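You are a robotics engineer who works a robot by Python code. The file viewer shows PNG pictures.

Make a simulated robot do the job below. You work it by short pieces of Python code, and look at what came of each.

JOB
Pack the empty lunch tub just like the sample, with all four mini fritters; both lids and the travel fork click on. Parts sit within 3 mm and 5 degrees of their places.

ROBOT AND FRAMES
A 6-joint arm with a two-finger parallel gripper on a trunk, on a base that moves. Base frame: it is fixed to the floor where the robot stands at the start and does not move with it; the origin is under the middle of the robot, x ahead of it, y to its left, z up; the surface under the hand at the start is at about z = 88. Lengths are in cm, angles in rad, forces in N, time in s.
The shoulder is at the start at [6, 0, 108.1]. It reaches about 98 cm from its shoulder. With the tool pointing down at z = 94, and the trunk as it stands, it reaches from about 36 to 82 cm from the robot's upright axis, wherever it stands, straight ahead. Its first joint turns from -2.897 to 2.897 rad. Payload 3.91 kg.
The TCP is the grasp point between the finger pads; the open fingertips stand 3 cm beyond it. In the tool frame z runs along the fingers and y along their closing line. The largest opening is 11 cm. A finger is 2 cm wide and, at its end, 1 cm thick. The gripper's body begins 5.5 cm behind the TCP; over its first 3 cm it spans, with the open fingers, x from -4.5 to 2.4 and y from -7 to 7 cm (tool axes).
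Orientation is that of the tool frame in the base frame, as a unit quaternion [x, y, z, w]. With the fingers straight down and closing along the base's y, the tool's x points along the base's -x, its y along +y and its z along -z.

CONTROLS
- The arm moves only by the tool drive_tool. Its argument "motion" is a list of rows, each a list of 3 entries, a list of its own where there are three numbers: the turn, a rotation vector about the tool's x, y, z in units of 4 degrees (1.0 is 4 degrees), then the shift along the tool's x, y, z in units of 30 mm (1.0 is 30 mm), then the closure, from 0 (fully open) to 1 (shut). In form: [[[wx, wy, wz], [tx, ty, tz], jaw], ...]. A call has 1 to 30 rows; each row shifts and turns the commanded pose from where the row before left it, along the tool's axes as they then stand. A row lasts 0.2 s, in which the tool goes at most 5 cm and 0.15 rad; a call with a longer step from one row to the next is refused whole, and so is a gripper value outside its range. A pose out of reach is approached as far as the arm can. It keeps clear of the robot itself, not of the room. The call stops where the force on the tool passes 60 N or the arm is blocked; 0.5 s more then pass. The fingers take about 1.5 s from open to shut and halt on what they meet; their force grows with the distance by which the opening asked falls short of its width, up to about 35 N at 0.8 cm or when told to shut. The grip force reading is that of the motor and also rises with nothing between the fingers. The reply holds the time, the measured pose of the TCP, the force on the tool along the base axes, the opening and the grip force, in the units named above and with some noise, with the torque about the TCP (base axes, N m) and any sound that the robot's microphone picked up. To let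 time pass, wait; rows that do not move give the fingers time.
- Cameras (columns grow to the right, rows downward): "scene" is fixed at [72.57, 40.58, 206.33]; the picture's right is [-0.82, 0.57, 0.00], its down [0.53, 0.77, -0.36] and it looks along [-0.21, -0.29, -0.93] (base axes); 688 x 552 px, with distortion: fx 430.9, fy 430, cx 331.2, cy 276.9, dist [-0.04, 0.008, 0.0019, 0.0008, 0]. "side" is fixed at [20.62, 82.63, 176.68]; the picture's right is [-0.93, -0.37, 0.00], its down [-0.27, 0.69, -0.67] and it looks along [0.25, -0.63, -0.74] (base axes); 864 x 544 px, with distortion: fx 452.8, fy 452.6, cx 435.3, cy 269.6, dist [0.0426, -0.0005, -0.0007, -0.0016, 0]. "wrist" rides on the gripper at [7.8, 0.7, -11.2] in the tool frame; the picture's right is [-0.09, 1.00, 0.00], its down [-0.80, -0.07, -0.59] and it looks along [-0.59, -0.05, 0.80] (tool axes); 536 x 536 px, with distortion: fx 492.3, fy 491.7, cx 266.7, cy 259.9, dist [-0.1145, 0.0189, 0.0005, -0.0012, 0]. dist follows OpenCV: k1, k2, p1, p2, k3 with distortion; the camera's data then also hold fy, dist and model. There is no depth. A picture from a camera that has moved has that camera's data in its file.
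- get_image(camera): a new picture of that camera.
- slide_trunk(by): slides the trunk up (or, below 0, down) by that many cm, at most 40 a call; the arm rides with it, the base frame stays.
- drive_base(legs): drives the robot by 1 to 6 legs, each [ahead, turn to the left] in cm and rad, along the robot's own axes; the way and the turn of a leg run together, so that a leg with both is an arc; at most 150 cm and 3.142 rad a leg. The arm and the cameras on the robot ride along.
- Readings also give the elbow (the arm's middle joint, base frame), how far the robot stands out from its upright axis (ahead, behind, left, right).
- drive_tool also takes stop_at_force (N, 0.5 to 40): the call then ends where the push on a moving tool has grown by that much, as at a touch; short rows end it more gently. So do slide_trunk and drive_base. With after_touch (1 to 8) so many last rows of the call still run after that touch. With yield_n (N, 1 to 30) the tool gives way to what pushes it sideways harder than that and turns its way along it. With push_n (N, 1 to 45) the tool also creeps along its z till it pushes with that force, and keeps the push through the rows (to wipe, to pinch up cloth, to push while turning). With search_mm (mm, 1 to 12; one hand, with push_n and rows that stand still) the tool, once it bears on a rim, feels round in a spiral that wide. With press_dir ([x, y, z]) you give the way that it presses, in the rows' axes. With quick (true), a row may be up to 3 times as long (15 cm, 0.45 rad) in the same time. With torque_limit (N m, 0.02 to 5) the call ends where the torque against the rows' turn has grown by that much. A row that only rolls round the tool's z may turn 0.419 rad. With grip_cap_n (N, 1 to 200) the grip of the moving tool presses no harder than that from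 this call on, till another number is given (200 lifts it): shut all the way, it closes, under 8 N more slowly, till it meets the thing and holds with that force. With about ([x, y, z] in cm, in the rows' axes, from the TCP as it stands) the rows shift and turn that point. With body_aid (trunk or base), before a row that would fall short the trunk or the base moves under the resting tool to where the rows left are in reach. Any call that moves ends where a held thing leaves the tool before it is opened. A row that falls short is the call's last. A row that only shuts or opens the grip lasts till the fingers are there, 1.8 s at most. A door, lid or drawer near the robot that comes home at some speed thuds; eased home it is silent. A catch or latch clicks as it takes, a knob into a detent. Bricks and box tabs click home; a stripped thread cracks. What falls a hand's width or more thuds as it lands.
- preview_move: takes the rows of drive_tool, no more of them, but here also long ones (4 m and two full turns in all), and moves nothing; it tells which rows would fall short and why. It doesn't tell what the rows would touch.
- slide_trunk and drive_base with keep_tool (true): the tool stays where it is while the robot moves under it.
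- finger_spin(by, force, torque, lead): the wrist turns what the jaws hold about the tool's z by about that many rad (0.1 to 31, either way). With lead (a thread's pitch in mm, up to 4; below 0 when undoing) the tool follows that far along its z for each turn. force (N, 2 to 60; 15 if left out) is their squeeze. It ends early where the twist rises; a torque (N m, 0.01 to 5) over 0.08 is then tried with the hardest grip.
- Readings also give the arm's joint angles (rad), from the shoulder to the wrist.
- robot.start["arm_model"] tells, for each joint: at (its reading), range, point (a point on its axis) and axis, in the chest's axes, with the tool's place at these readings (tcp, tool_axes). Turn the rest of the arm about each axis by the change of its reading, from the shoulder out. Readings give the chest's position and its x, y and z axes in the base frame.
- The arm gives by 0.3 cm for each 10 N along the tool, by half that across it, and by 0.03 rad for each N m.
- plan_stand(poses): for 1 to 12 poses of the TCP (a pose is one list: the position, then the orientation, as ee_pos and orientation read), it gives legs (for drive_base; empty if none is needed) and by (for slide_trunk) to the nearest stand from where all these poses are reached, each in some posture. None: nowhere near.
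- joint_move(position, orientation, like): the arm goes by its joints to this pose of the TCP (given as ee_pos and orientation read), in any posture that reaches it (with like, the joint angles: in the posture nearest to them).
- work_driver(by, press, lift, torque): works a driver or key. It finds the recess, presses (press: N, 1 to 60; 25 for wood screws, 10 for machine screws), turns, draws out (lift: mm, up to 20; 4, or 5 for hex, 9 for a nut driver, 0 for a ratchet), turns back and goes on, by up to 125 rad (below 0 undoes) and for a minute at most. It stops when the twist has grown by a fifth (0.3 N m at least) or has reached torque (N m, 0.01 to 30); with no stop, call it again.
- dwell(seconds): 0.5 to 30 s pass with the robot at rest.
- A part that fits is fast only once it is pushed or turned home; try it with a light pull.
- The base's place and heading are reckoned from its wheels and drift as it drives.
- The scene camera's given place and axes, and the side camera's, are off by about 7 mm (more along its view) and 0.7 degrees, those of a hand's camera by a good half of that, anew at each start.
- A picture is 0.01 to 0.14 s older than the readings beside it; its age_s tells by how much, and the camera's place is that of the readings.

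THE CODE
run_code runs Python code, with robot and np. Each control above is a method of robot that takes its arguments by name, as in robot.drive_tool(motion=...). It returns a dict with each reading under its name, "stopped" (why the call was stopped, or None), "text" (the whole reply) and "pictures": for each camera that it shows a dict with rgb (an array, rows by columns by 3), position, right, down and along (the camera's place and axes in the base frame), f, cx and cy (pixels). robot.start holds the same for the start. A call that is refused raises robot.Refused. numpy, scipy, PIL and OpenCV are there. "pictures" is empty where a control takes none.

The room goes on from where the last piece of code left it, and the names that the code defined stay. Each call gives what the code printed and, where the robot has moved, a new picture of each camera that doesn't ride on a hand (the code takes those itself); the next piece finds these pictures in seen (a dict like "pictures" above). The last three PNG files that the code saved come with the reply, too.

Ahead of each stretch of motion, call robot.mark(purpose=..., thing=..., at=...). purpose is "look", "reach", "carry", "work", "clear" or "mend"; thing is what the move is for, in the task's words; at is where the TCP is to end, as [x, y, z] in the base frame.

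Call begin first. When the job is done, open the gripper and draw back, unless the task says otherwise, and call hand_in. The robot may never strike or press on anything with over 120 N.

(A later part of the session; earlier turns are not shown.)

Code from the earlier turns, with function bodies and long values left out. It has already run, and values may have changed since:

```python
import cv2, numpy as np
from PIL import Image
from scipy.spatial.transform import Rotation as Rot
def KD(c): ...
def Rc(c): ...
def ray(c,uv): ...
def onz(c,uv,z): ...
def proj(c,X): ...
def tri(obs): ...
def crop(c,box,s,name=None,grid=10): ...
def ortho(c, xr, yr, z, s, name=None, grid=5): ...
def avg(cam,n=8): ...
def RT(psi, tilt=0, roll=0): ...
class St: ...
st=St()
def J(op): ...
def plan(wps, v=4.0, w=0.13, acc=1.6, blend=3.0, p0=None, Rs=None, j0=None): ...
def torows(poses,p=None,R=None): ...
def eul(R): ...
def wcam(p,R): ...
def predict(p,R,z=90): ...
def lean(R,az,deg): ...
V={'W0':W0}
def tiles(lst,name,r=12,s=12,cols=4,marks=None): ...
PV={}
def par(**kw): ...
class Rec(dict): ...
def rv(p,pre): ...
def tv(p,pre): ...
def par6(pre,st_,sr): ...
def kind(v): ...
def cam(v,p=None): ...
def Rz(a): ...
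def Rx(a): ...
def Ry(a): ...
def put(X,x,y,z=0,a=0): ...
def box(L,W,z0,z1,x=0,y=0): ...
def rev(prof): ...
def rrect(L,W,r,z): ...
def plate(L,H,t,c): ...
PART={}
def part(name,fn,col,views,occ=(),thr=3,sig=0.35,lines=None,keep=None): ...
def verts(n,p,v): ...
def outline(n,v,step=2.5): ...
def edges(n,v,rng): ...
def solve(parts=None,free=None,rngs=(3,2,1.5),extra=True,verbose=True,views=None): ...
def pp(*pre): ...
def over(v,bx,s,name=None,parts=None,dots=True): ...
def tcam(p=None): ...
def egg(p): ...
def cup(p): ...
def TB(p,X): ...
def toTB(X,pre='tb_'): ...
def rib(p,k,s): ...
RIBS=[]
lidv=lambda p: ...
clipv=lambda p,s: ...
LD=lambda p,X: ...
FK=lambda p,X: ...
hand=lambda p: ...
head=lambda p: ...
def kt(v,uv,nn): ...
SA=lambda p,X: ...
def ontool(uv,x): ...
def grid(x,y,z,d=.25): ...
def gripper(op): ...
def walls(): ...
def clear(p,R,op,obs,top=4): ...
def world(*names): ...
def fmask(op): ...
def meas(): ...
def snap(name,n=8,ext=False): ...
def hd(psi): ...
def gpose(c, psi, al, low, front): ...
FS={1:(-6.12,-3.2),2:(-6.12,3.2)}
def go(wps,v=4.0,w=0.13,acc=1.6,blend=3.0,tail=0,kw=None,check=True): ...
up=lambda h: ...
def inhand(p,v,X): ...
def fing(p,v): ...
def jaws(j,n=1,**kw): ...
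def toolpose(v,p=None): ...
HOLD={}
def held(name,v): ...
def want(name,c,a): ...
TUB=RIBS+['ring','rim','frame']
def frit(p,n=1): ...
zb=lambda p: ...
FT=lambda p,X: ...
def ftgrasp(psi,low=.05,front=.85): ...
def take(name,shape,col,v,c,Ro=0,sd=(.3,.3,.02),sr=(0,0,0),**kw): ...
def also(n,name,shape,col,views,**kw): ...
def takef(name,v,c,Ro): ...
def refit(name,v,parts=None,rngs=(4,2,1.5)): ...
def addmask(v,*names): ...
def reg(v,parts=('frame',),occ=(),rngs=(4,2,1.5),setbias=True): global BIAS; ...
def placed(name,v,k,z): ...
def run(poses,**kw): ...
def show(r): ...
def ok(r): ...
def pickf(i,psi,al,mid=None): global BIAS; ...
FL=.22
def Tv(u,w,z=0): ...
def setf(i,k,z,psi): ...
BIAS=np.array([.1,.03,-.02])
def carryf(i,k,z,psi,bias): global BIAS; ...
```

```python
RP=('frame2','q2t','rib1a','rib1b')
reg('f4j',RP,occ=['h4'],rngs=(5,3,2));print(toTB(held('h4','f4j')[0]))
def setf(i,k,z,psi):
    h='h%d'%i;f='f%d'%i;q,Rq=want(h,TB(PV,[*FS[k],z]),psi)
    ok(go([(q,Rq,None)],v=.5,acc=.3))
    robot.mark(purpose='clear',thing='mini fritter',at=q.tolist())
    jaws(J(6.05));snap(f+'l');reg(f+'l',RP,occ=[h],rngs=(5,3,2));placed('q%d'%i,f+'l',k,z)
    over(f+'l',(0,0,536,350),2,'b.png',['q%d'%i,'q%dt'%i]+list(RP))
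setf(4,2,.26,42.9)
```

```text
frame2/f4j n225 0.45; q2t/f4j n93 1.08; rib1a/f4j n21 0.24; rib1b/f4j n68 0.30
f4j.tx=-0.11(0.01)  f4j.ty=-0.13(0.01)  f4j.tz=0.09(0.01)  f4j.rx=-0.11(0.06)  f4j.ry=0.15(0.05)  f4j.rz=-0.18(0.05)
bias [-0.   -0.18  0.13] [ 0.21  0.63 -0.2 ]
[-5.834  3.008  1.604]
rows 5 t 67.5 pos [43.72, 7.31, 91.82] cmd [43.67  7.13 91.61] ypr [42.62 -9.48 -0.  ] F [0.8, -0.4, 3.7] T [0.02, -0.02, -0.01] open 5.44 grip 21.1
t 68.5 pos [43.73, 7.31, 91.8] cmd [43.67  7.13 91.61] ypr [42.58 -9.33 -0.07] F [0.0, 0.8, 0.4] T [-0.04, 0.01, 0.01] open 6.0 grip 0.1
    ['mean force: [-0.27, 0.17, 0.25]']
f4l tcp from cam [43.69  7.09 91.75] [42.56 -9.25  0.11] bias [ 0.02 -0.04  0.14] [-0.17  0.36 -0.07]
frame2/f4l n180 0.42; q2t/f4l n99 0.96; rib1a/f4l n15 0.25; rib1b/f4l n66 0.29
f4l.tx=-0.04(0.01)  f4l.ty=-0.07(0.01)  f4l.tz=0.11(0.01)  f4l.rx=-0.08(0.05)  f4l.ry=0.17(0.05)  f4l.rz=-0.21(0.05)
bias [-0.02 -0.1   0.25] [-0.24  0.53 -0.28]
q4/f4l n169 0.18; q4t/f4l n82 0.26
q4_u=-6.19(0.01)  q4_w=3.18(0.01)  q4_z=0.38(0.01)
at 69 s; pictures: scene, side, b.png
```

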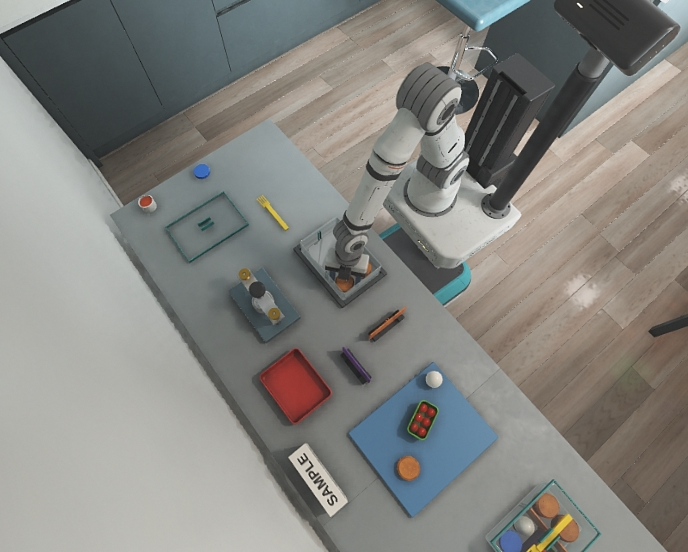

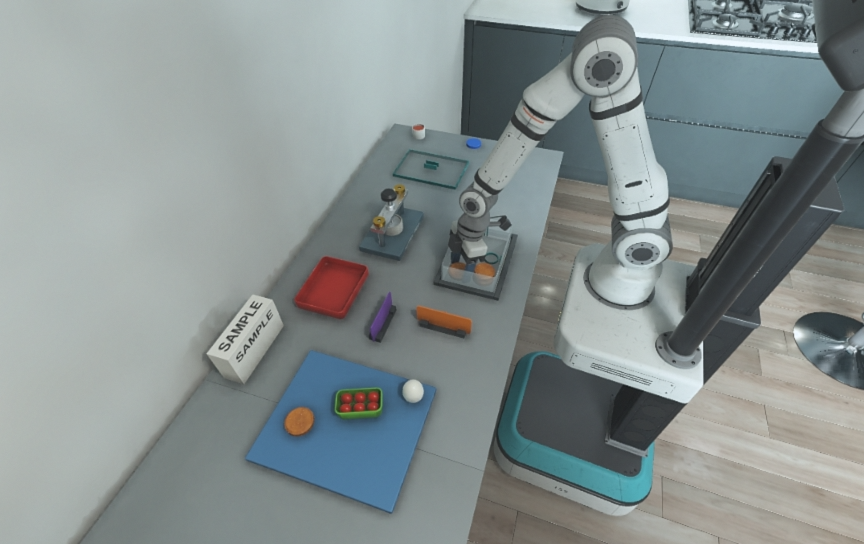

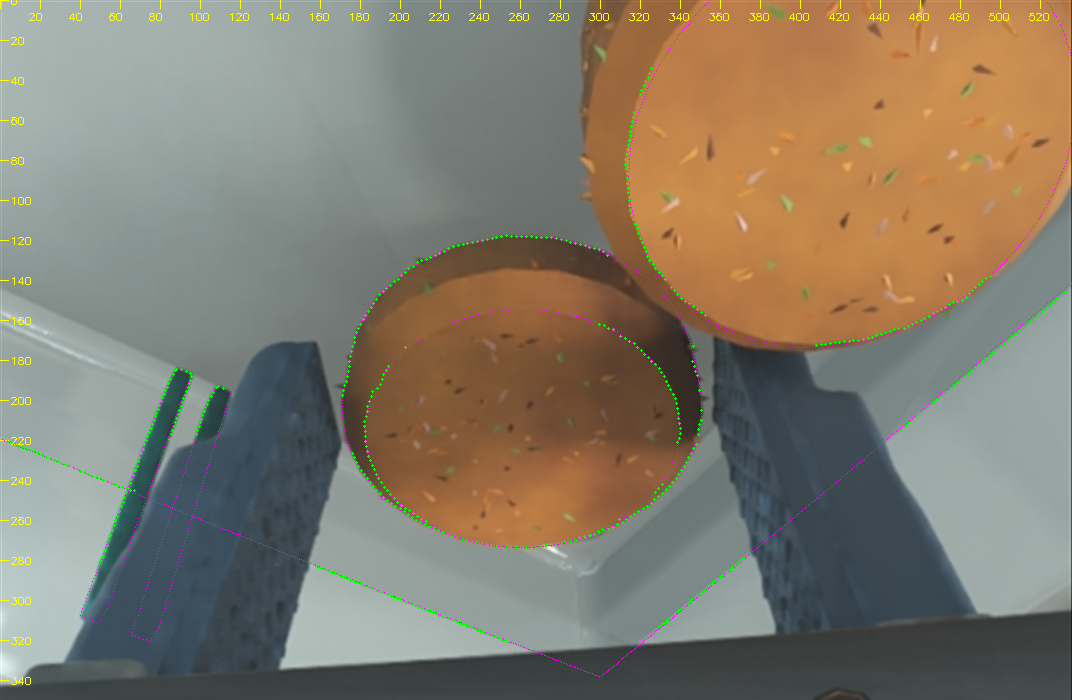

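```python
RP=('frame2','q2','rib1a','rib1b');PART['q2t']['views']=[];PART['q2']['keep']=lambda v,uv,nn:(nn[:,1]>.3)|(v[:2] not in('f4','f3'))
for v in('f4j','f4l'):reg(v,RP,occ=['h4'],rngs=(3,2,1.5))
refit('q4','f4l')
BIAS=np.array([.12,-.03,-.03])
pickf(3,42.9,10)
```

```text
frame2/f4j n226 0.41; q2/f4j n81 0.83; rib1a/f4j n21 0.26; rib1b/f4j n68 0.31
f4j.tx=-0.10(0.01)  f4j.ty=-0.13(0.01)  f4j.tz=0.07(0.01)  f4j.rx=-0.06(0.06)  f4j.ry=0.12(0.05)  f4j.rz=-0.09(0.06)
bias [-0.12 -0.49  1.46] [ 0.17  0.89 -0.11]
frame2/f4l n180 0.34; q2/f4l n48 0.84; rib1a/f4l n14 0.29; rib1b/f4l n65 0.22
f4l.tx=-0.05(0.01)  f4l.ty=-0.08(0.01)  f4l.tz=0.11(0.01)  f4l.rx=-0.01(0.05)  f4l.ry=0.13(0.05)  f4l.rz=-0.09(0.06)
bias [-0.03 -0.12  0.25] [-0.18  0.49 -0.16]
q4/f4l n169 0.18; q4t/f4l n82 0.24
q4_u=-6.18(0.01)  q4_w=3.17(0.01)  q4_z=0.39(0.01)
rows 20 t 73.0 pos [60.09, 56.61, 95.04] cmd [59.82 56.61 94.97] ypr [42.48 -9.95 -0.05] F [0.8, -0.6, 0.4] T [0.01, -0.01, 0.03] open 7.19 grip 0.2
f3a tcp from cam [60.12 56.53 94.73] [42.47 -9.94 -0.  ] bias [ 0.3  -0.08 -0.24] [-0.04  0.04 -0.43]
f3/f3a n197 0.19; f3t/f3a n104 0.30
f3a.tx=0.08(0.01)  f3a.ty=0.07(0.01)  f3a.tz=0.04(0.02)  f3a.rx=0.03(0.08)  f3a.ry=-0.01(0.08)  f3a.rz=-0.00(0.08)
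bias [ 0.38 -0.01 -0.2 ] [-0.02  0.03 -0.43]
rows 4 t 74.2 pos [59.99, 56.68, 92.65] cmd [59.56 56.59 92.64] ypr [ 42.48 -10.05  -0.09] F [-0.5, -0.5, -0.1] T [-0.01, 0.02, -0.02] open 7.19 grip 0.1
t 75.8 pos [59.78, 56.61, 92.65] cmd [59.56 56.59 92.64] ypr [42.48 -9.95 -0.05] F [-0.7, -0.4, 0.3] T [0.01, 0.0, 0.03] open 5.47 grip 20.9
    ['mean force: [-0.08, 0.02, 0.25]']
f3c tcp from cam [59.99 56.35 92.56] [ 42.35 -10.03   0.11] bias [ 0.43 -0.24 -0.08] [ 0.1   0.05 -0.53]
h3/f3c n51 0.69; h3t/f3c n43 0.43
h3_tx=-0.02(0.03)  h3_ty=-0.09(0.01)  h3_tz=-0.04(0.03)  h3_rx=-0.11(0.19)  h3_ry=0.12(0.41)  h3_rz=0.00(0.00)
in tool [-0.218  0.113  3.52 ]
at 76 s; pictures: scene, side, a.png
```

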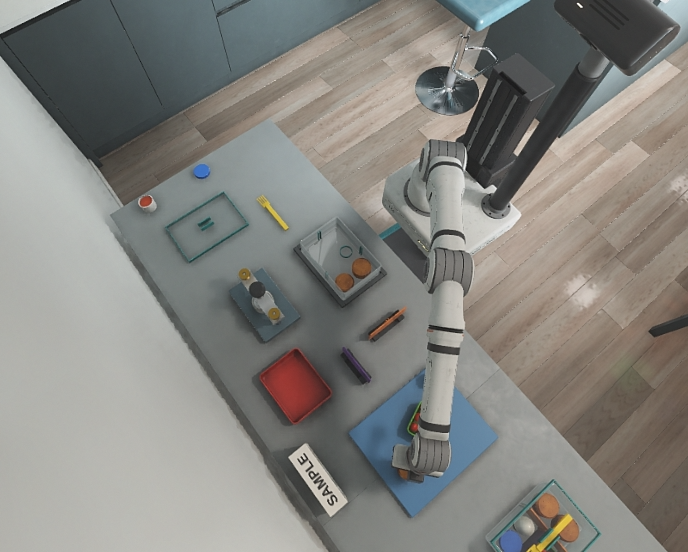

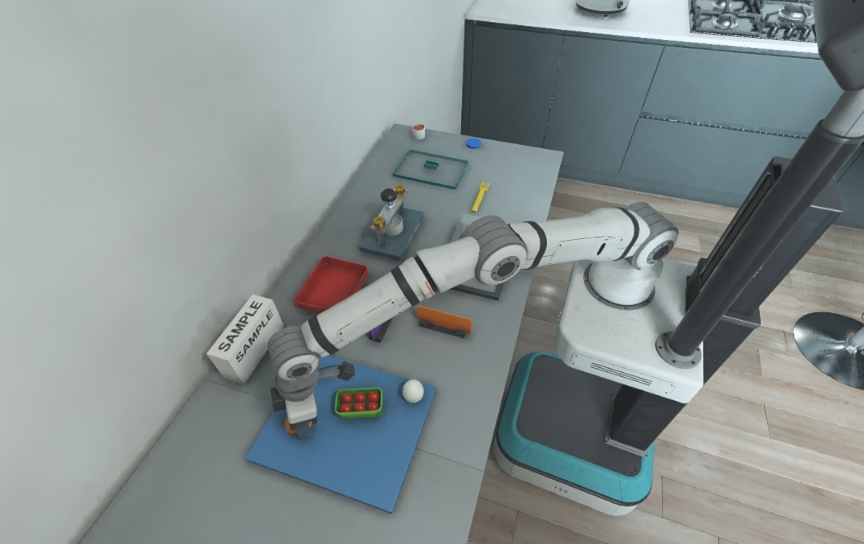

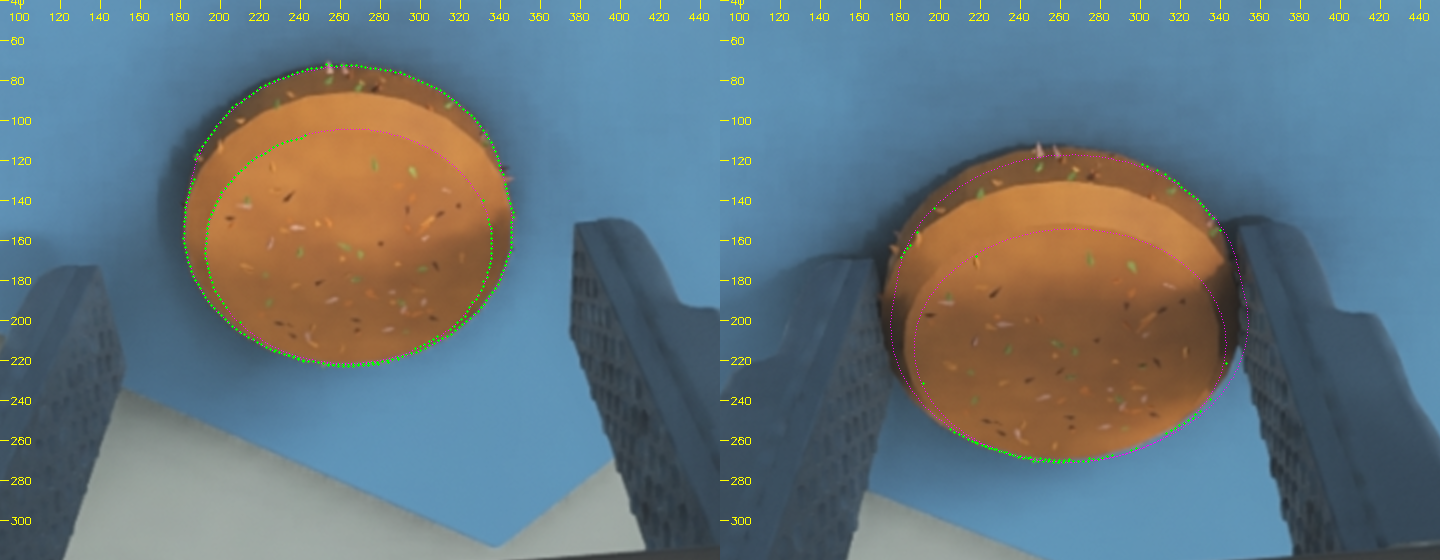

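```python
refit('h3','f3c',['h3'],rngs=(10,6,3));refit('h3','f3c',rngs=(2,1.5));print(HOLD['h3'](PV)[0])
assert abs(HOLD['h3'](PV)[0][1])<.04
carryf(3,2,.3+1.72,42.9,[.03,-.1,.08])
reg('f3j',RP,occ=['h3'],rngs=(6,3,2));print(toTB(held('h3','f3j')[0]))
over('f3j',(0,0,536,350),2.4,'a.png',['h3','h3t','q4']+list(RP))
```

```text
h3/f3c n167 0.18
h3_tx=-0.19(0.02)  h3_ty=-0.20(0.01)  h3_tz=0.05(0.03)  h3_rx=0.00(0.18)  h3_ry=-0.24(0.34)  h3_rz=0.00(0.00)
h3/f3c n165 0.17; h3t/f3c n108 0.30
h3_tx=-0.19(0.02)  h3_ty=-0.20(0.01)  h3_tz=0.05(0.02)  h3_rx=-0.02(0.16)  h3_ry=-0.24(0.26)  h3_rz=0.00(0.00)
[-0.07  -0.     3.404]
[('end-1', 0.21), ('rib1a', 0.23), ('side+1', 0.3), ('rib1b', 0.61)]
rows 23 t 80.8 pos [43.75, 7.19, 94.57] cmd [43.63  7.02 94.63] ypr [42.   -9.7  -0.04] F [-0.6, 0.7, -1.2] T [0.02, 0.01, 0.01] open 5.47 grip 20.5
f3j tcp from cam [43.78  7.1  94.5 ] [41.97 -9.62  0.05] bias [ 0.15  0.08 -0.13] [-0.17  0.08 -0.39]
h3/f3j n161 0.18; h3t/f3j n62 0.24
h3_tx=-0.17(0.02)  h3_ty=-0.20(0.01)  h3_tz=0.03(0.02)  h3_rx=0.13(0.16)  h3_ry=-0.17(0.29)  h3_rz=0.00(0.00)
at [-6.188  3.24   2.99 ]
frame2/f3j n191 0.59; q2/f3j n109 0.53; rib1a/f3j n59 0.28; rib1b/f3j n90 0.60
f3j.tx=-0.04(0.01)  f3j.ty=-0.13(0.01)  f3j.tz=0.15(0.01)  f3j.rx=0.02(0.06)  f3j.ry=0.15(0.06)  f3j.rz=-0.25(0.05)
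bias [ 0.11 -0.05  0.02] [-0.15  0.23 -0.64]
[-6.061  3.184  3.143]
at 81 s; pictures: scene, side, a.png
```

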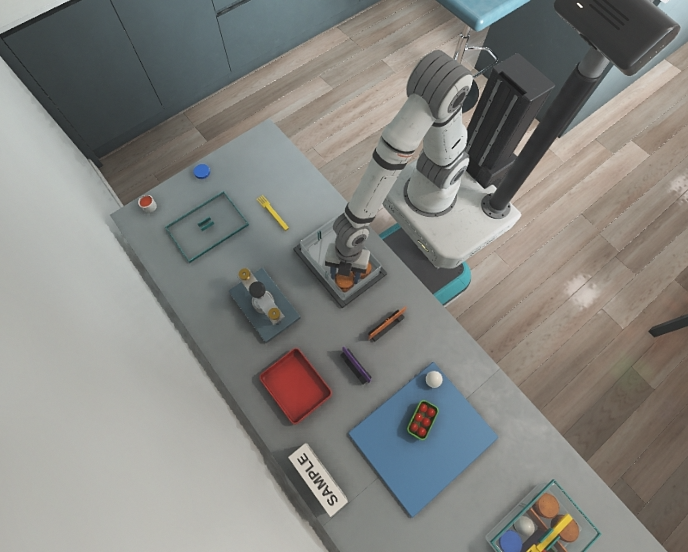

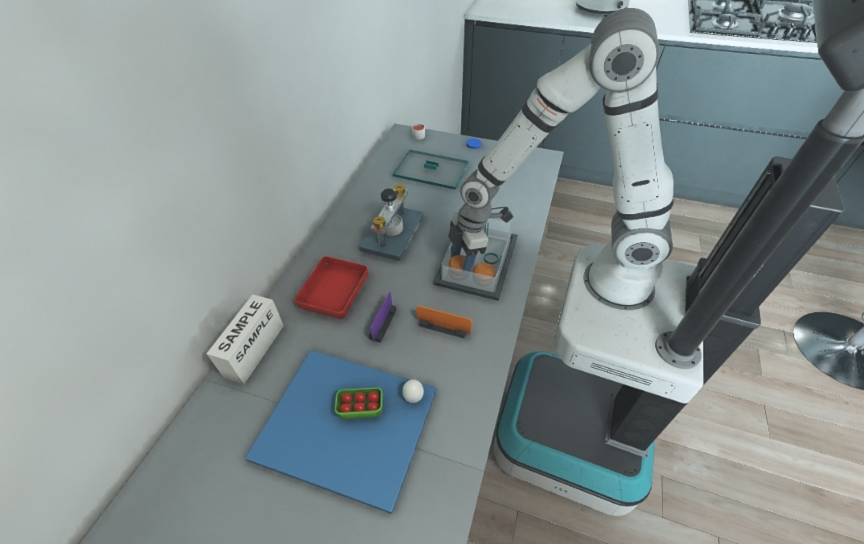

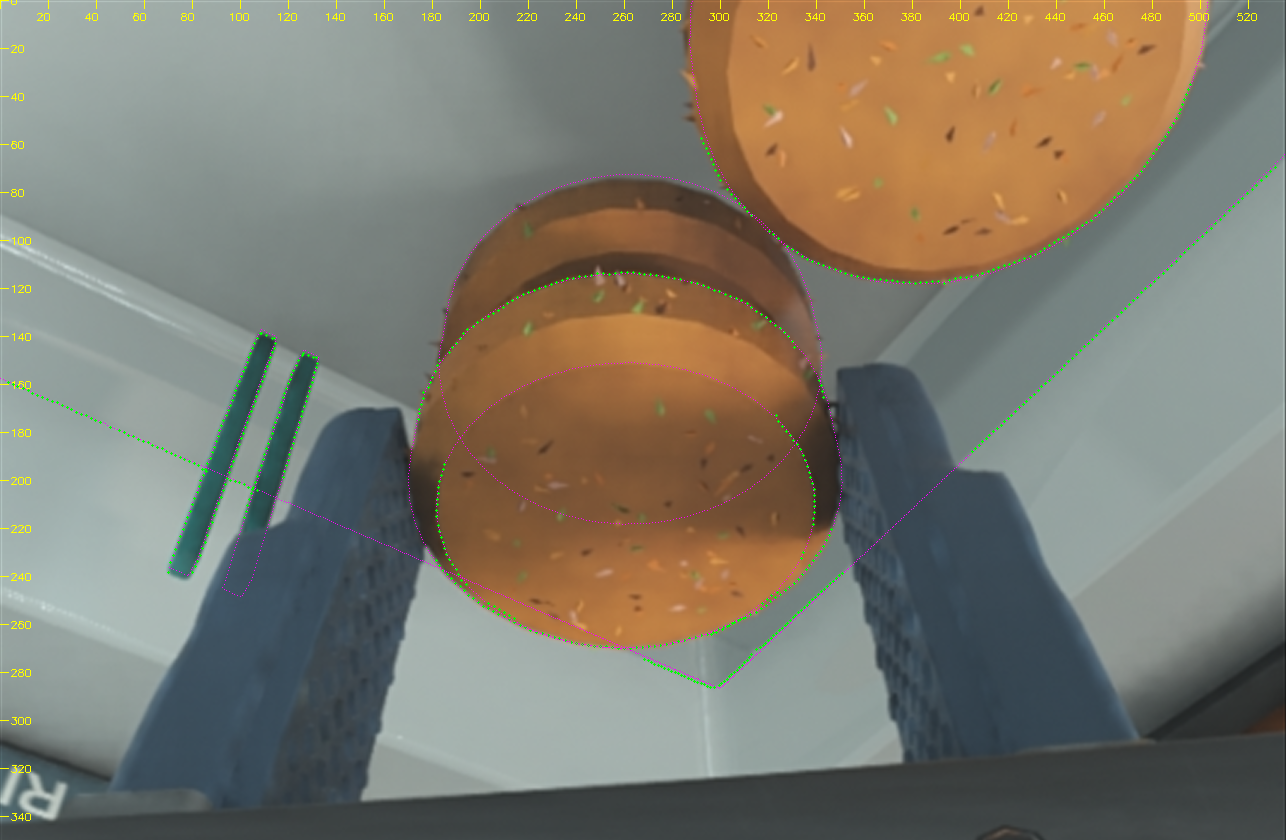

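```python
setf(3,2,2.07,42.9)
PART['q1']['views']=['f1l'];PART['q1t']['views']=['f1l'];PART['q2']['views']=['f2l','f4j','f4l','f3j','f3l'];PART['q2t']['views']=['f2l']
PART['q4']['views']=['f4l'];PART['q4']['occ']=['q2'];PART['q3']['views']=['f3l'];PART['q3']['occ']=['q2']
for n in('f3t','f4t'):PART[n]['views']=['F','C']
PART['ring']['views']+=['f1j','f1l','f2j','f2l'];PART['ring']['occ']+=[('h1','f1j','f1l'),('h2','f2j','f2l')];PART['ring']['col']=(-1,.3,.3)
PART['rim']['views']+=['f1i','f3j','f3l']
def kt2(v,uv,nn):
    if v=='f1i':return (uv[:,1]>255)&(uv[:,0]>400)
    if v[:2]=='f3':return np.ones(len(uv),bool)
    return kt(v,uv,nn)
PART['rim']['keep']=kt2
import time;t0=time.time()
solve(rngs=(3,2,1.5),verbose=False);print(time.time()-t0)
pp('he_','fg_','zt','fm_','tb_','rb_','rg_','q1_','q2_','q3_','q4_','s1_','s2_','su_','sp_','se_','sf_','cu_','eg_','fb_','f3j.','f3l.','f2l.','f1l.')
over('f3j',(0,0,536,350),2.4,'a.png',['rim','frame2','rib1a','rib1b','q2'])
```

```text
rows 4 t 81.9 pos [43.67, 7.17, 93.7] cmd [43.62  7.07 93.55] ypr [42.11 -9.69 -0.04] F [-0.5, 0.9, 0.0] T [0.0, -0.01, 0.02] open 5.47 grip 20.9
t 82.7 pos [43.65, 7.16, 93.68] cmd [43.62  7.07 93.55] ypr [42.11 -9.69 -0.04] F [0.5, -0.5, 0.6] T [-0.02, 0.04, 0.0] open 6.05 grip 0.0
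    ['mean force: [-0.43, -0.04, -0.07]']
f3l tcp from cam [43.74  7.02 93.59] [42.01 -9.68  0.09] bias [ 0.12 -0.05  0.04] [-0.03  0.22 -0.35]
frame2/f3l n252 0.52; q2/f3l n125 0.97; rib1a/f3l n25 0.23; rib1b/f3l n73 0.39
f3l.tx=-0.03(0.01)  f3l.ty=-0.08(0.01)  f3l.tz=0.10(0.01)  f3l.rx=-0.02(0.06)  f3l.ry=0.18(0.06)  f3l.rz=-0.17(0.06)
bias [ 0.09 -0.13  0.14] [-0.05  0.39 -0.51]
q3/f3l n152 0.22; q3t/f3l n90 0.32
q3_u=-6.04(0.01)  q3_w=3.17(0.01)  q3_z=2.11(0.01)
5.1034770011901855
he_tx=-0.31(0.02)  he_ty=0.16(0.01)  he_tz=0.20(0.06)  he_rx=-0.27(0.03)  he_ry=-0.28(0.04)  he_rz=0.31(0.04)
fg_o=5.58(0.01)  fg_z=2.89(0.06)  fg_w=0.97(0.01)
zt=88.11(0.06)
fm_x=41.39(0.02)  fm_y=1.26(0.02)  fm_a=-87.06(0.04)  fm_L=23.47(0.04)  fm_W=17.06(0.02)  fm_h=1.12(0.03)
tb_x=41.33(0.02)  tb_y=1.25(0.02)  tb_a=-87.24(0.06)  tb_L=20.46(0.03)  tb_W=13.95(0.04)  tb_H=6.34(0.03)  tb_r=0.73(0.04)  tb_f=0.38(0.03)
rb_u=-1.89(0.01)  rb_s=0.35(0.00)  rb_t=0.27(0.00)  rb_d=0.38(0.02)  rb_w=6.39(0.01)  rb_e=9.62(0.03)  rb_h=5.39(0.04)
rg_u=1.34(0.02)  rg_w=-3.48(0.01)  rg_R=1.94(0.01)  rg_r=1.70(0.00)  rg_h=0.56(0.03)
q1_u=-6.12(0.02)  q1_w=-3.20(0.02)  q1_z=0.32(0.03)
q2_u=-6.03(0.01)  q2_w=-3.16(0.02)  q2_z=1.99(0.03)
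q3_u=-6.08(0.02)  q3_w=3.23(0.02)  q3_z=2.02(0.03)
q4_u=-6.23(0.02)  q4_w=3.28(0.02)  q4_z=0.29(0.03)
s1_u=-6.19(0.02)  s1_w=-3.30(0.03)
s2_u=-6.19(0.02)  s2_w=3.10(0.03)
su_u=4.27(0.03)  su_w=3.47(0.04)  su_a=0.10(0.32)
sp_u=6.65(0.03)  sp_w=-3.62(0.03)  sp_z=4.21(0.10)
se_u=1.40(0.08)  se_w=-3.57(0.05)  se_z=0.10(0.23)
sf_u=-7.58(0.03)  sf_w=-0.12(0.04)  sf_z=1.24(0.12)
cu_x=50.70(0.03)  cu_y=49.98(0.02)  cu_a=24.72(0.17)  cu_L=9.35(0.03)  cu_W=5.30(0.04)  cu_H=3.26(0.06)  cu_r=1.27(0.05)  cu_d=0.47(0.02)
eg_x=41.59(0.02)  eg_y=43.93(0.03)  eg_r=2.14(0.01)  eg_h=2.82(0.03)  eg_k=0.09(0.03)  eg_z=2.66(0.07)
fb_z=1.01(0.04)
f3j.tx=-0.01(0.02)  f3j.ty=-0.05(0.02)  f3j.tz=0.05(0.02)  f3j.rx=0.00(0.05)  f3j.ry=-0.01(0.06)  f3j.rz=0.02(0.05)
f3l.tx=0.03(0.02)  f3l.ty=0.01(0.02)  f3l.tz=-0.01(0.02)  f3l.rx=-0.02(0.06)  f3l.ry=-0.03(0.06)  f3l.rz=-0.00(0.05)
f2l.tx=-0.11(0.02)  f2l.ty=0.04(0.02)  f2l.tz=0.03(0.02)  f2l.rx=0.04(0.08)  f2l.ry=0.02(0.08)  f2l.rz=0.02(0.05)
f1l.tx=0.05(0.02)  f1l.ty=-0.04(0.02)  f1l.tz=0.09(0.02)  f1l.rx=-0.03(0.08)  f1l.ry=-0.01(0.08)  f1l.rz=-0.02(0.05)
at 83 s; pictures: scene, side, b.png, a.png
```

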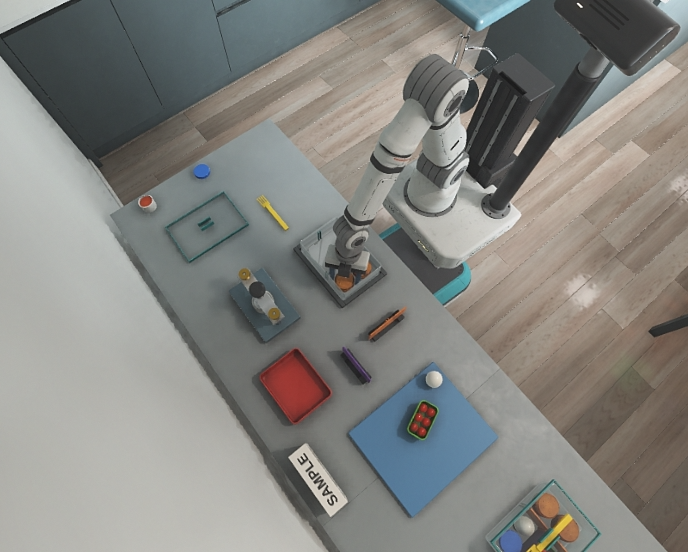

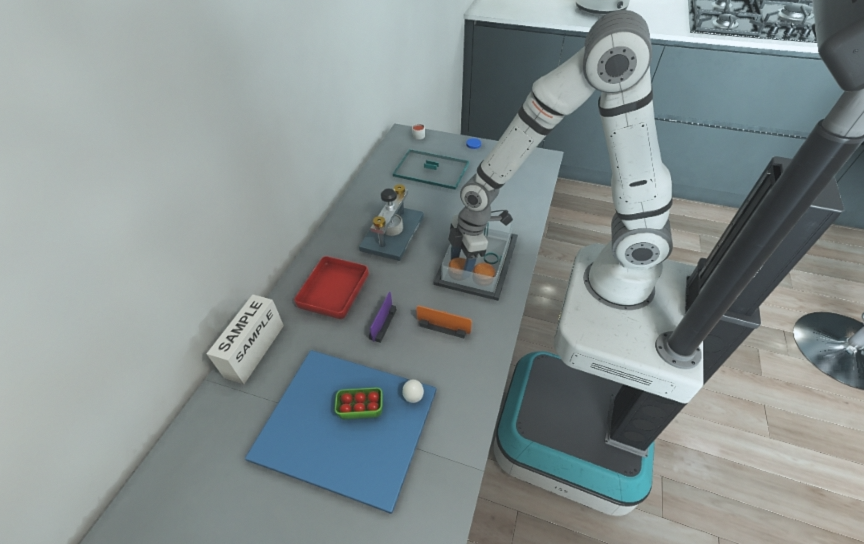

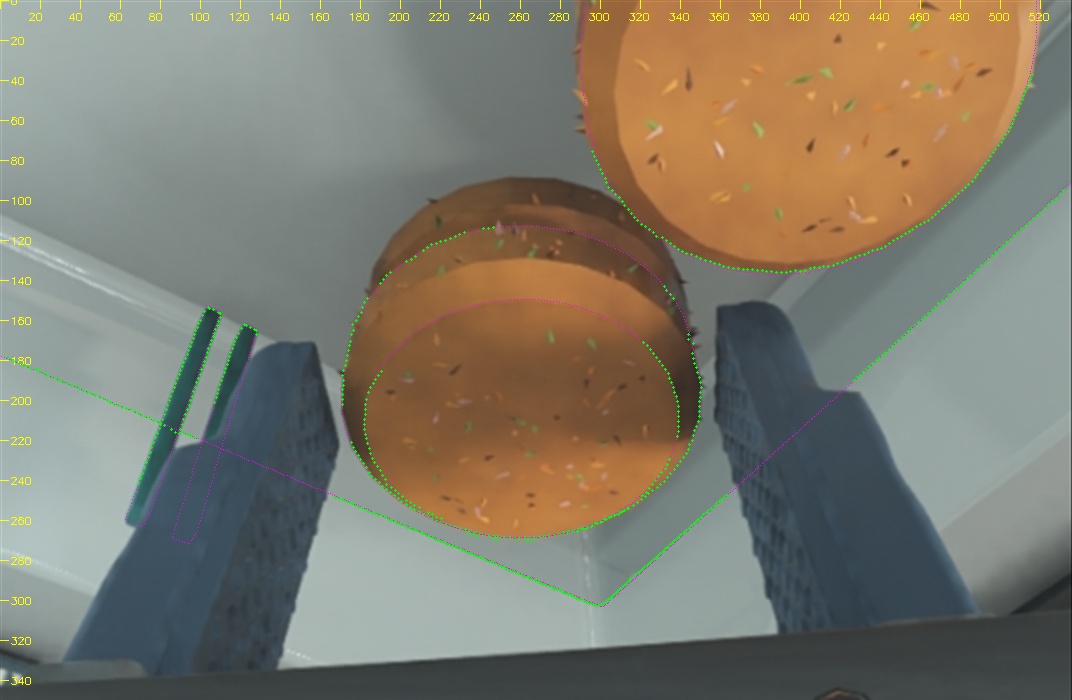

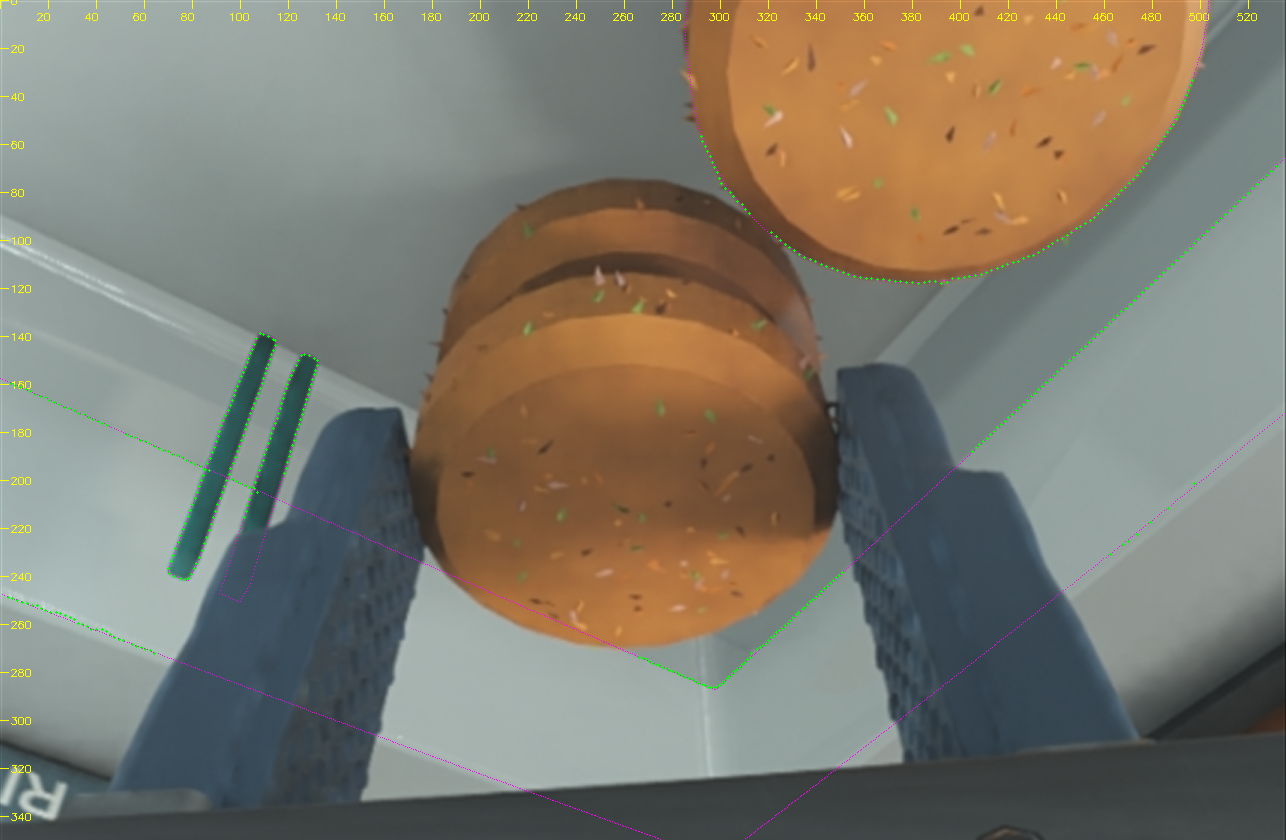

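```python
PV.update(tb_L=20.6,tb_W=14.05,tb_H=6.45)
PART['rim']['views']=['A','W0','B','Sd','S','f1i','f3j','f3l','f4j','f1e']
def kt2(v,uv,nn):
    if v=='f1i':return (uv[:,1]>255)&(uv[:,0]>400)
    if v[:2] in('f3','f4'):return (uv[:,0]>400)|(uv[:,0]>165)
    if v=='f1e':return uv[:,0]>45
    return kt(v,uv,nn)
PART['rim']['keep']=kt2
solve(rngs=(2,1.5),verbose=False);pp('zt','fm_','tb_','rb_','rg_')
def enh(v,bx,s,parts):
    o=crop(V[v],bx,s,grid=0).astype(float);g=o.mean(2);lo,hi=np.percentile(g,25),np.percentile(g,99)
    o=np.clip((o-lo)/(hi-lo)*190+40,0,255).astype(np.uint8)
    for n in parts:
        oo=outline(n,v,10./s)
        for q in (oo[3]-bx[:2])*s: cv2.circle(o,(int(round(q[0])),int(round(q[1]))),1,(255,0,255),-1)
    return o
part('rimi',lambda p:TB(p,rrect(p['tb_L']-.6,p['tb_W']-.6,p['tb_r']-.3,p['tb_H'])),(-1,-1,-1),[])
T=[enh(v,(x,y,x+70,y+70),6,['rim','rimi']) for v,x,y in[('f3j',0,220),('f3j',466,160),('f1i',460,245),('f1e',5,205),('A',185,235),('A',350,105),('A',85,155),('f3j',150,270),('f4j',466,230)]]
Image.fromarray(np.vstack([np.hstack(T[i:i+3]) for i in(0,3,6)])).save('a.png')
```

```text
zt=88.10(0.06)
fm_x=41.38(0.02)  fm_y=1.26(0.02)  fm_a=-87.06(0.04)  fm_L=23.44(0.04)  fm_W=17.04(0.02)  fm_h=1.14(0.03)
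tb_x=41.34(0.02)  tb_y=1.31(0.02)  tb_a=-87.14(0.06)  tb_L=20.47(0.03)  tb_W=13.88(0.03)  tb_H=6.46(0.02)  tb_r=0.68(0.07)  tb_f=0.38(0.03)
rb_u=-1.84(0.01)  rb_s=0.35(0.00)  rb_t=0.27(0.00)  rb_d=0.38(0.02)  rb_w=6.39(0.01)  rb_e=9.70(0.03)  rb_h=5.38(0.04)
rg_u=1.40(0.02)  rg_w=-3.48(0.01)  rg_R=1.94(0.01)  rg_r=1.70(0.00)  rg_h=0.57(0.04)
Traceback (most recent call last):
  File "code40", line 19, in <module>
    T=[enh(v,(x,y,x+70,y+70),6,['rim','rimi']) for v,x,y in[('f3j',0,220),('f3j',466,160),('f1i',460,245),('f1e',5,205),('A',185,235),('A',350,105),('A',85,155),('f3j',150,270),('f4j',466,230)]]
       ~~~^^^^^^^^^^^^^^^^^^^^^^^^^^^^^^^^^^^^
  File "code40", line 16, in enh
    for q in (oo[3]-bx[:2])*s: cv2.circle(o,(int(round(q[0])),int(round(q[1]))),1,(255,0,255),-1)
              ~~^^^
TypeError: 'NoneType' object is not subscriptable
at 83 s; pictures: none, as the robot has not moved
```

```python
T=[enh(v,(x,y,x+70,y+70),6,['rim','rimi']) for v,x,y in[('f3j',0,220),('f3j',466,160),('f1i',460,245),('f1e',5,205),('A',185,235),('A',350,105),('A',85,155),('f3j',150,270),('W0',415,25)]]
Image.fromarray(np.vstack([np.hstack(T[i:i+3]) for i in(0,3,6)])).save('a.png')
```

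```text
at 83 s; pictures: a.png
```

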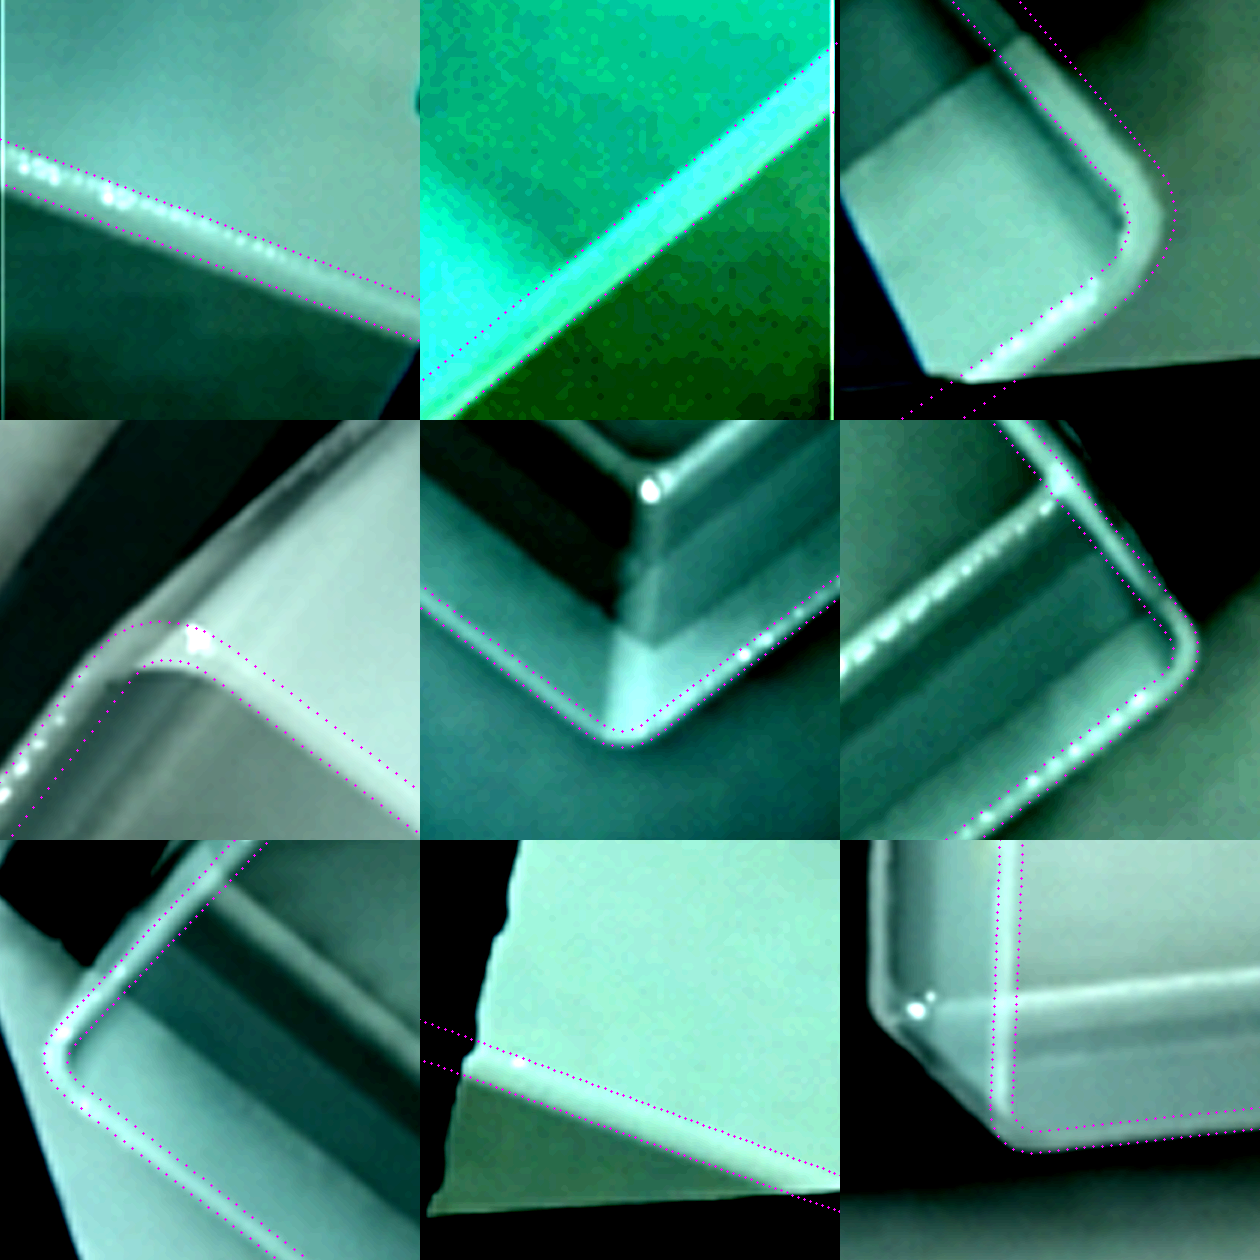

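```python
def rimv(p):
    return np.vstack([rrect(p['tb_L']-2*d,p['tb_W']-2*d,p['tb_r']-d,p['tb_H']-e) for d,e in[(.15-.15*np.cos(a),.15-.15*np.sin(a)) for a in np.radians([0,22,45,68,90])]])
PART['rim']['fn']=lambda p:TB(p,rimv(p));PV.update(tb_L=20.4,tb_W=13.9,tb_H=6.6)
solve(rngs=(2.5,1.5),verbose=False);pp('zt','fm_','tb_','rb_','rg_','cu_','q1_','q2_','q3_','q4_')
def walls():
    L,W,H=PV['tb_L']/2-.3,PV['tb_W']/2-.3,PV['tb_H'];d={}
    for s in(-1,1):
        d['end%+d'%s]=TB(PV,box(.3,14,0,H,s*(L+.15),0));d['side%+d'%s]=TB(PV,box(20.4,.3,0,H,0,s*(W+.15)))
    for n in RIBS:d[n]=verts(n,PV,None)
    return d
cc=np.array([PV['cu_x'],PV['cu_y'],zb(PV)]);p=cc+up(PV['cu_H']-.9+3);R=RT(PV['cu_a']-90)
print(p,clear(p,R,10.7,world('egg','od','pd')))
robot.mark(purpose='reach',thing='tomato cup',at=p.tolist())
BIAS=np.array([.15,-.03,0]);RB=Rot.from_rotvec(np.radians([0,.2,-.35])).as_matrix();here=st.p+BIAS
ok(go([([here[0],here[1],101.],None,None),([p[0],p[1]-3,101.5],R,J(10.7)),(p+up(2.2),R,None)],blend=[2.5,4]))
snap('cua');reg('cua',('cup',),rngs=(7,4,2))
over('cua',(0,0,536,350),2.4,'a.png',['cup'])
```

```text
zt=88.12(0.06)
fm_x=41.40(0.02)  fm_y=1.26(0.02)  fm_a=-87.05(0.04)  fm_L=23.47(0.04)  fm_W=17.09(0.02)  fm_h=1.07(0.03)
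tb_x=41.32(0.02)  tb_y=1.29(0.02)  tb_a=-87.22(0.06)  tb_L=20.43(0.03)  tb_W=13.86(0.03)  tb_H=6.54(0.02)  tb_r=0.71(0.04)  tb_f=0.37(0.03)
rb_u=-1.85(0.01)  rb_s=0.35(0.00)  rb_t=0.27(0.00)  rb_d=0.38(0.02)  rb_w=6.39(0.01)  rb_e=9.66(0.03)  rb_h=5.36(0.04)
rg_u=1.37(0.02)  rg_w=-3.47(0.01)  rg_R=1.95(0.01)  rg_r=1.70(0.00)  rg_h=0.57(0.04)
cu_x=50.69(0.03)  cu_y=49.98(0.02)  cu_a=24.69(0.18)  cu_L=9.35(0.03)  cu_W=5.30(0.04)  cu_H=3.27(0.06)  cu_r=1.27(0.05)  cu_d=0.47(0.02)
q1_u=-6.09(0.02)  q1_w=-3.20(0.02)  q1_z=0.31(0.03)
q2_u=-5.99(0.01)  q2_w=-3.15(0.02)  q2_z=1.96(0.03)
q3_u=-6.04(0.02)  q3_w=3.24(0.02)  q3_z=1.99(0.03)
q4_u=-6.19(0.02)  q4_w=3.29(0.02)  q4_z=0.26(0.03)
[50.69  49.981 94.475] [('egg', 2.36), ('pd', 10.84), ('od', 17.87)]
rows 20 t 87.2 pos [50.89, 50.09, 96.79] cmd [50.54 50.01 96.68] ypr [-65.25  -0.35   0.09] F [-0.8, -0.1, 1.1] T [0.01, -0.02, 0.0] open 10.52 grip 0.1
cua tcp from cam [50.99 50.06 96.77] [-65.22  -0.28   0.16] bias [0.45 0.05 0.09] [-0.19 -0.06 -0.26]
cup/cua n317 0.51
cua.tx=-0.01(0.01)  cua.ty=0.03(0.01)  cua.tz=-0.12(0.02)  cua.rx=-0.00(0.08)  cua.ry=-0.00(0.08)  cua.rz=0.00(0.08)
bias [ 0.45  0.08 -0.03] [-0.19 -0.06 -0.26]
at 87 s; pictures: scene, side, a.png
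```

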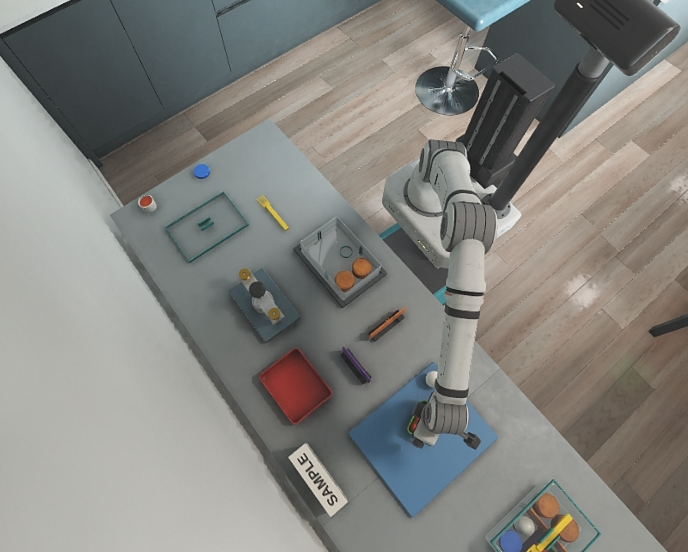

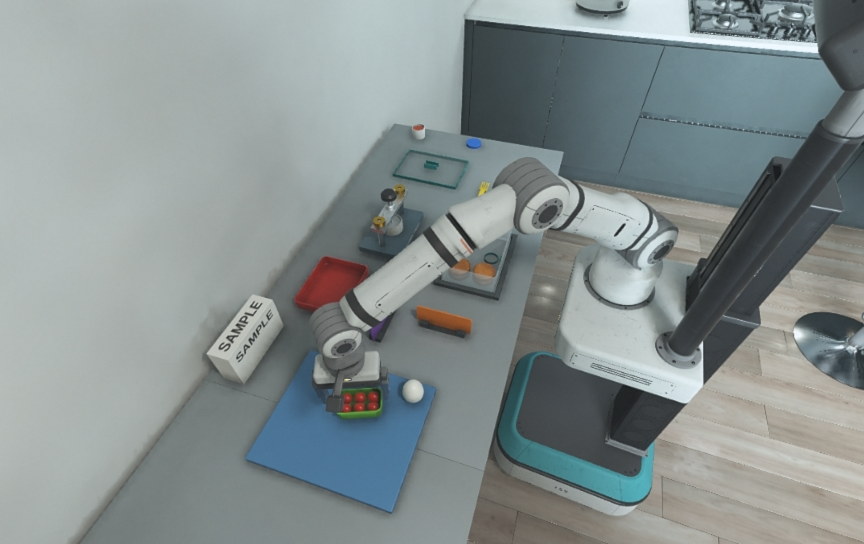

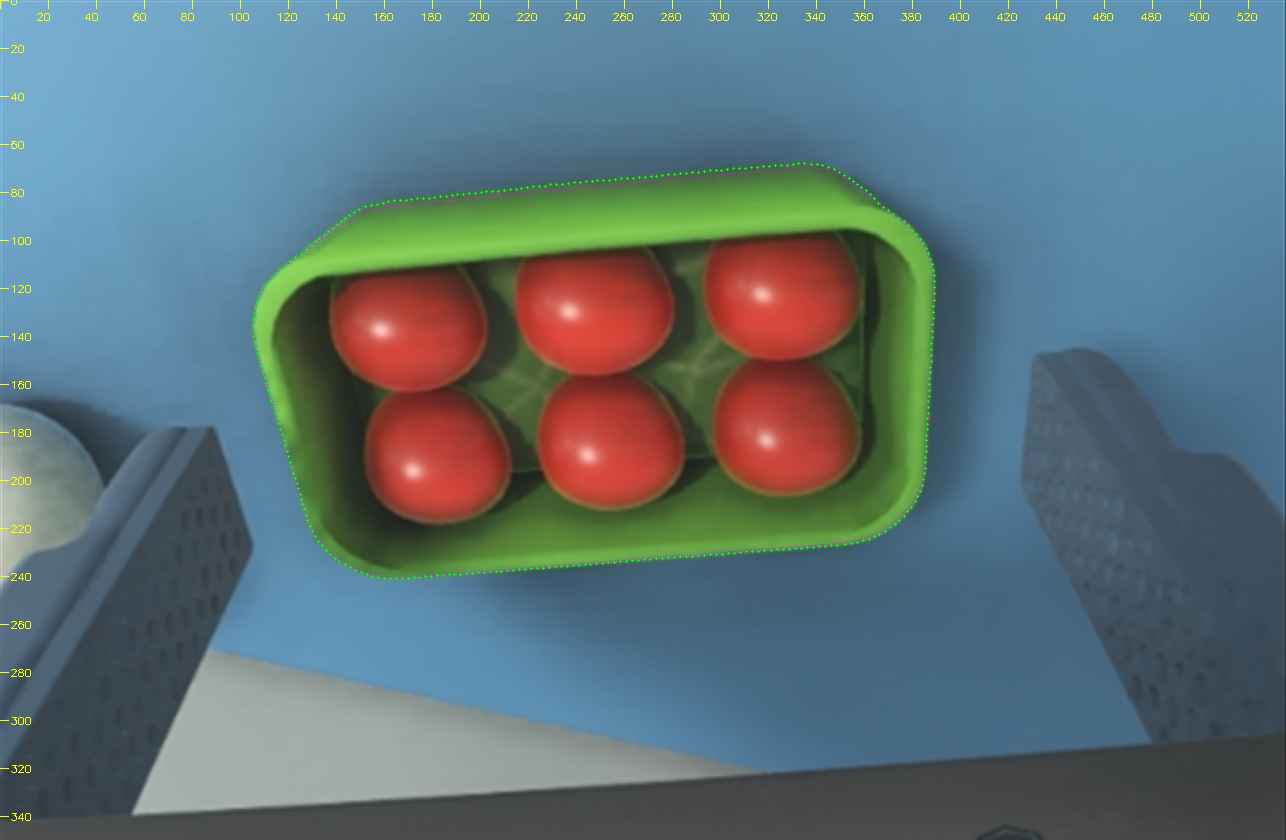

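```python
st.R=Rot.from_rotvec(np.radians([-.05,.15,-.33])).as_matrix()@st.R;RB=np.eye(3)
solve(['cup','scup'],free=['cu_','cua.','su_'],extra=False,rngs=(3,2,1.5));pp('cu_','cua.','su_')
BIAS=toolpose('cua')[0]-st.p
cc=np.array([PV['cu_x'],PV['cu_y'],zb(PV)]);p=cc+up(PV['cu_H']-.95+3);R=RT(PV['cu_a']-90)
ok(go([(p+up(1.2),R,None),(p,R,None)],v=1,acc=.5,blend=.6))
jaws(1.,grip_cap_n=25);snap('cuc')
CC=(.2,.7,-1)
take('hc',cup,CC,'cuc',cc,PV['cu_a'],sd=(.3,.3,.1),sr=(1,.3,1));refit('hc','cuc',rngs=(8,4,2));print(HOLD['hc'](PV))
over('cuc',(0,0,536,350),2.4,'a.png',['hc'])
```

```text
cup/C n137 0.30; cup/F n143 0.20; cup/S n73 0.49; cup/Sd n94 0.24; cup/f1a n38 0.22; cup/f1b n17 0.46; cup/cua n317 0.33; scup/D n74 0.09
cu_x=50.67(0.02)  cu_y=50.00(0.01)  cu_a=24.83(0.12)  cu_L=9.28(0.03)  cu_W=5.26(0.03)  cu_H=3.39(0.05)  cu_r=1.23(0.03)  cu_d=0.45(0.01)
cua.tx=-0.02(0.02)  cua.ty=0.01(0.02)  cua.tz=-0.10(0.03)  cua.rx=-0.02(0.08)  cua.ry=0.00(0.08)  cua.rz=0.02(0.08)
su_u=4.28(0.02)  su_w=3.48(0.02)  su_a=0.06(0.31)
rows 4 t 88.3 pos [50.61, 50.22, 94.55] cmd [50.23 49.94 94.56] ypr [-65.09  -0.19   0.12] F [-0.9, 0.2, 0.5] T [-0.02, -0.02, -0.01] open 10.52 grip 0.0
t 89.8 pos [50.51, 50.06, 94.62] cmd [50.23 49.94 94.56] ypr [-65.09   0.19  -0.12] F [-0.2, 0.3, 0.5] T [0.0, 0.04, 0.03] open 8.9 grip 20.9
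    ['mean force: [-0.33, -0.24, 0.19]']
cuc tcp from cam [50.73 50.   94.58] [-65.17   0.28  -0.04] bias [0.5  0.06 0.02] [ 0.24  0.15 -0.  ]
hc/cuc n280 0.11
hc_tx=0.06(0.01)  hc_ty=0.10(0.01)  hc_tz=0.15(0.01)  hc_rx=0.85(0.30)  hc_ry=-0.02(0.22)  hc_rz=-0.24(0.17)
(array([ 0.099, -0.   ,  5.326]), array([[-0.004,  1.   , -0.01 ],
       [ 1.   ,  0.004, -0.001],
       [-0.001, -0.01 , -1.   ]]))
at 90 s; pictures: scene, side, a.png
```

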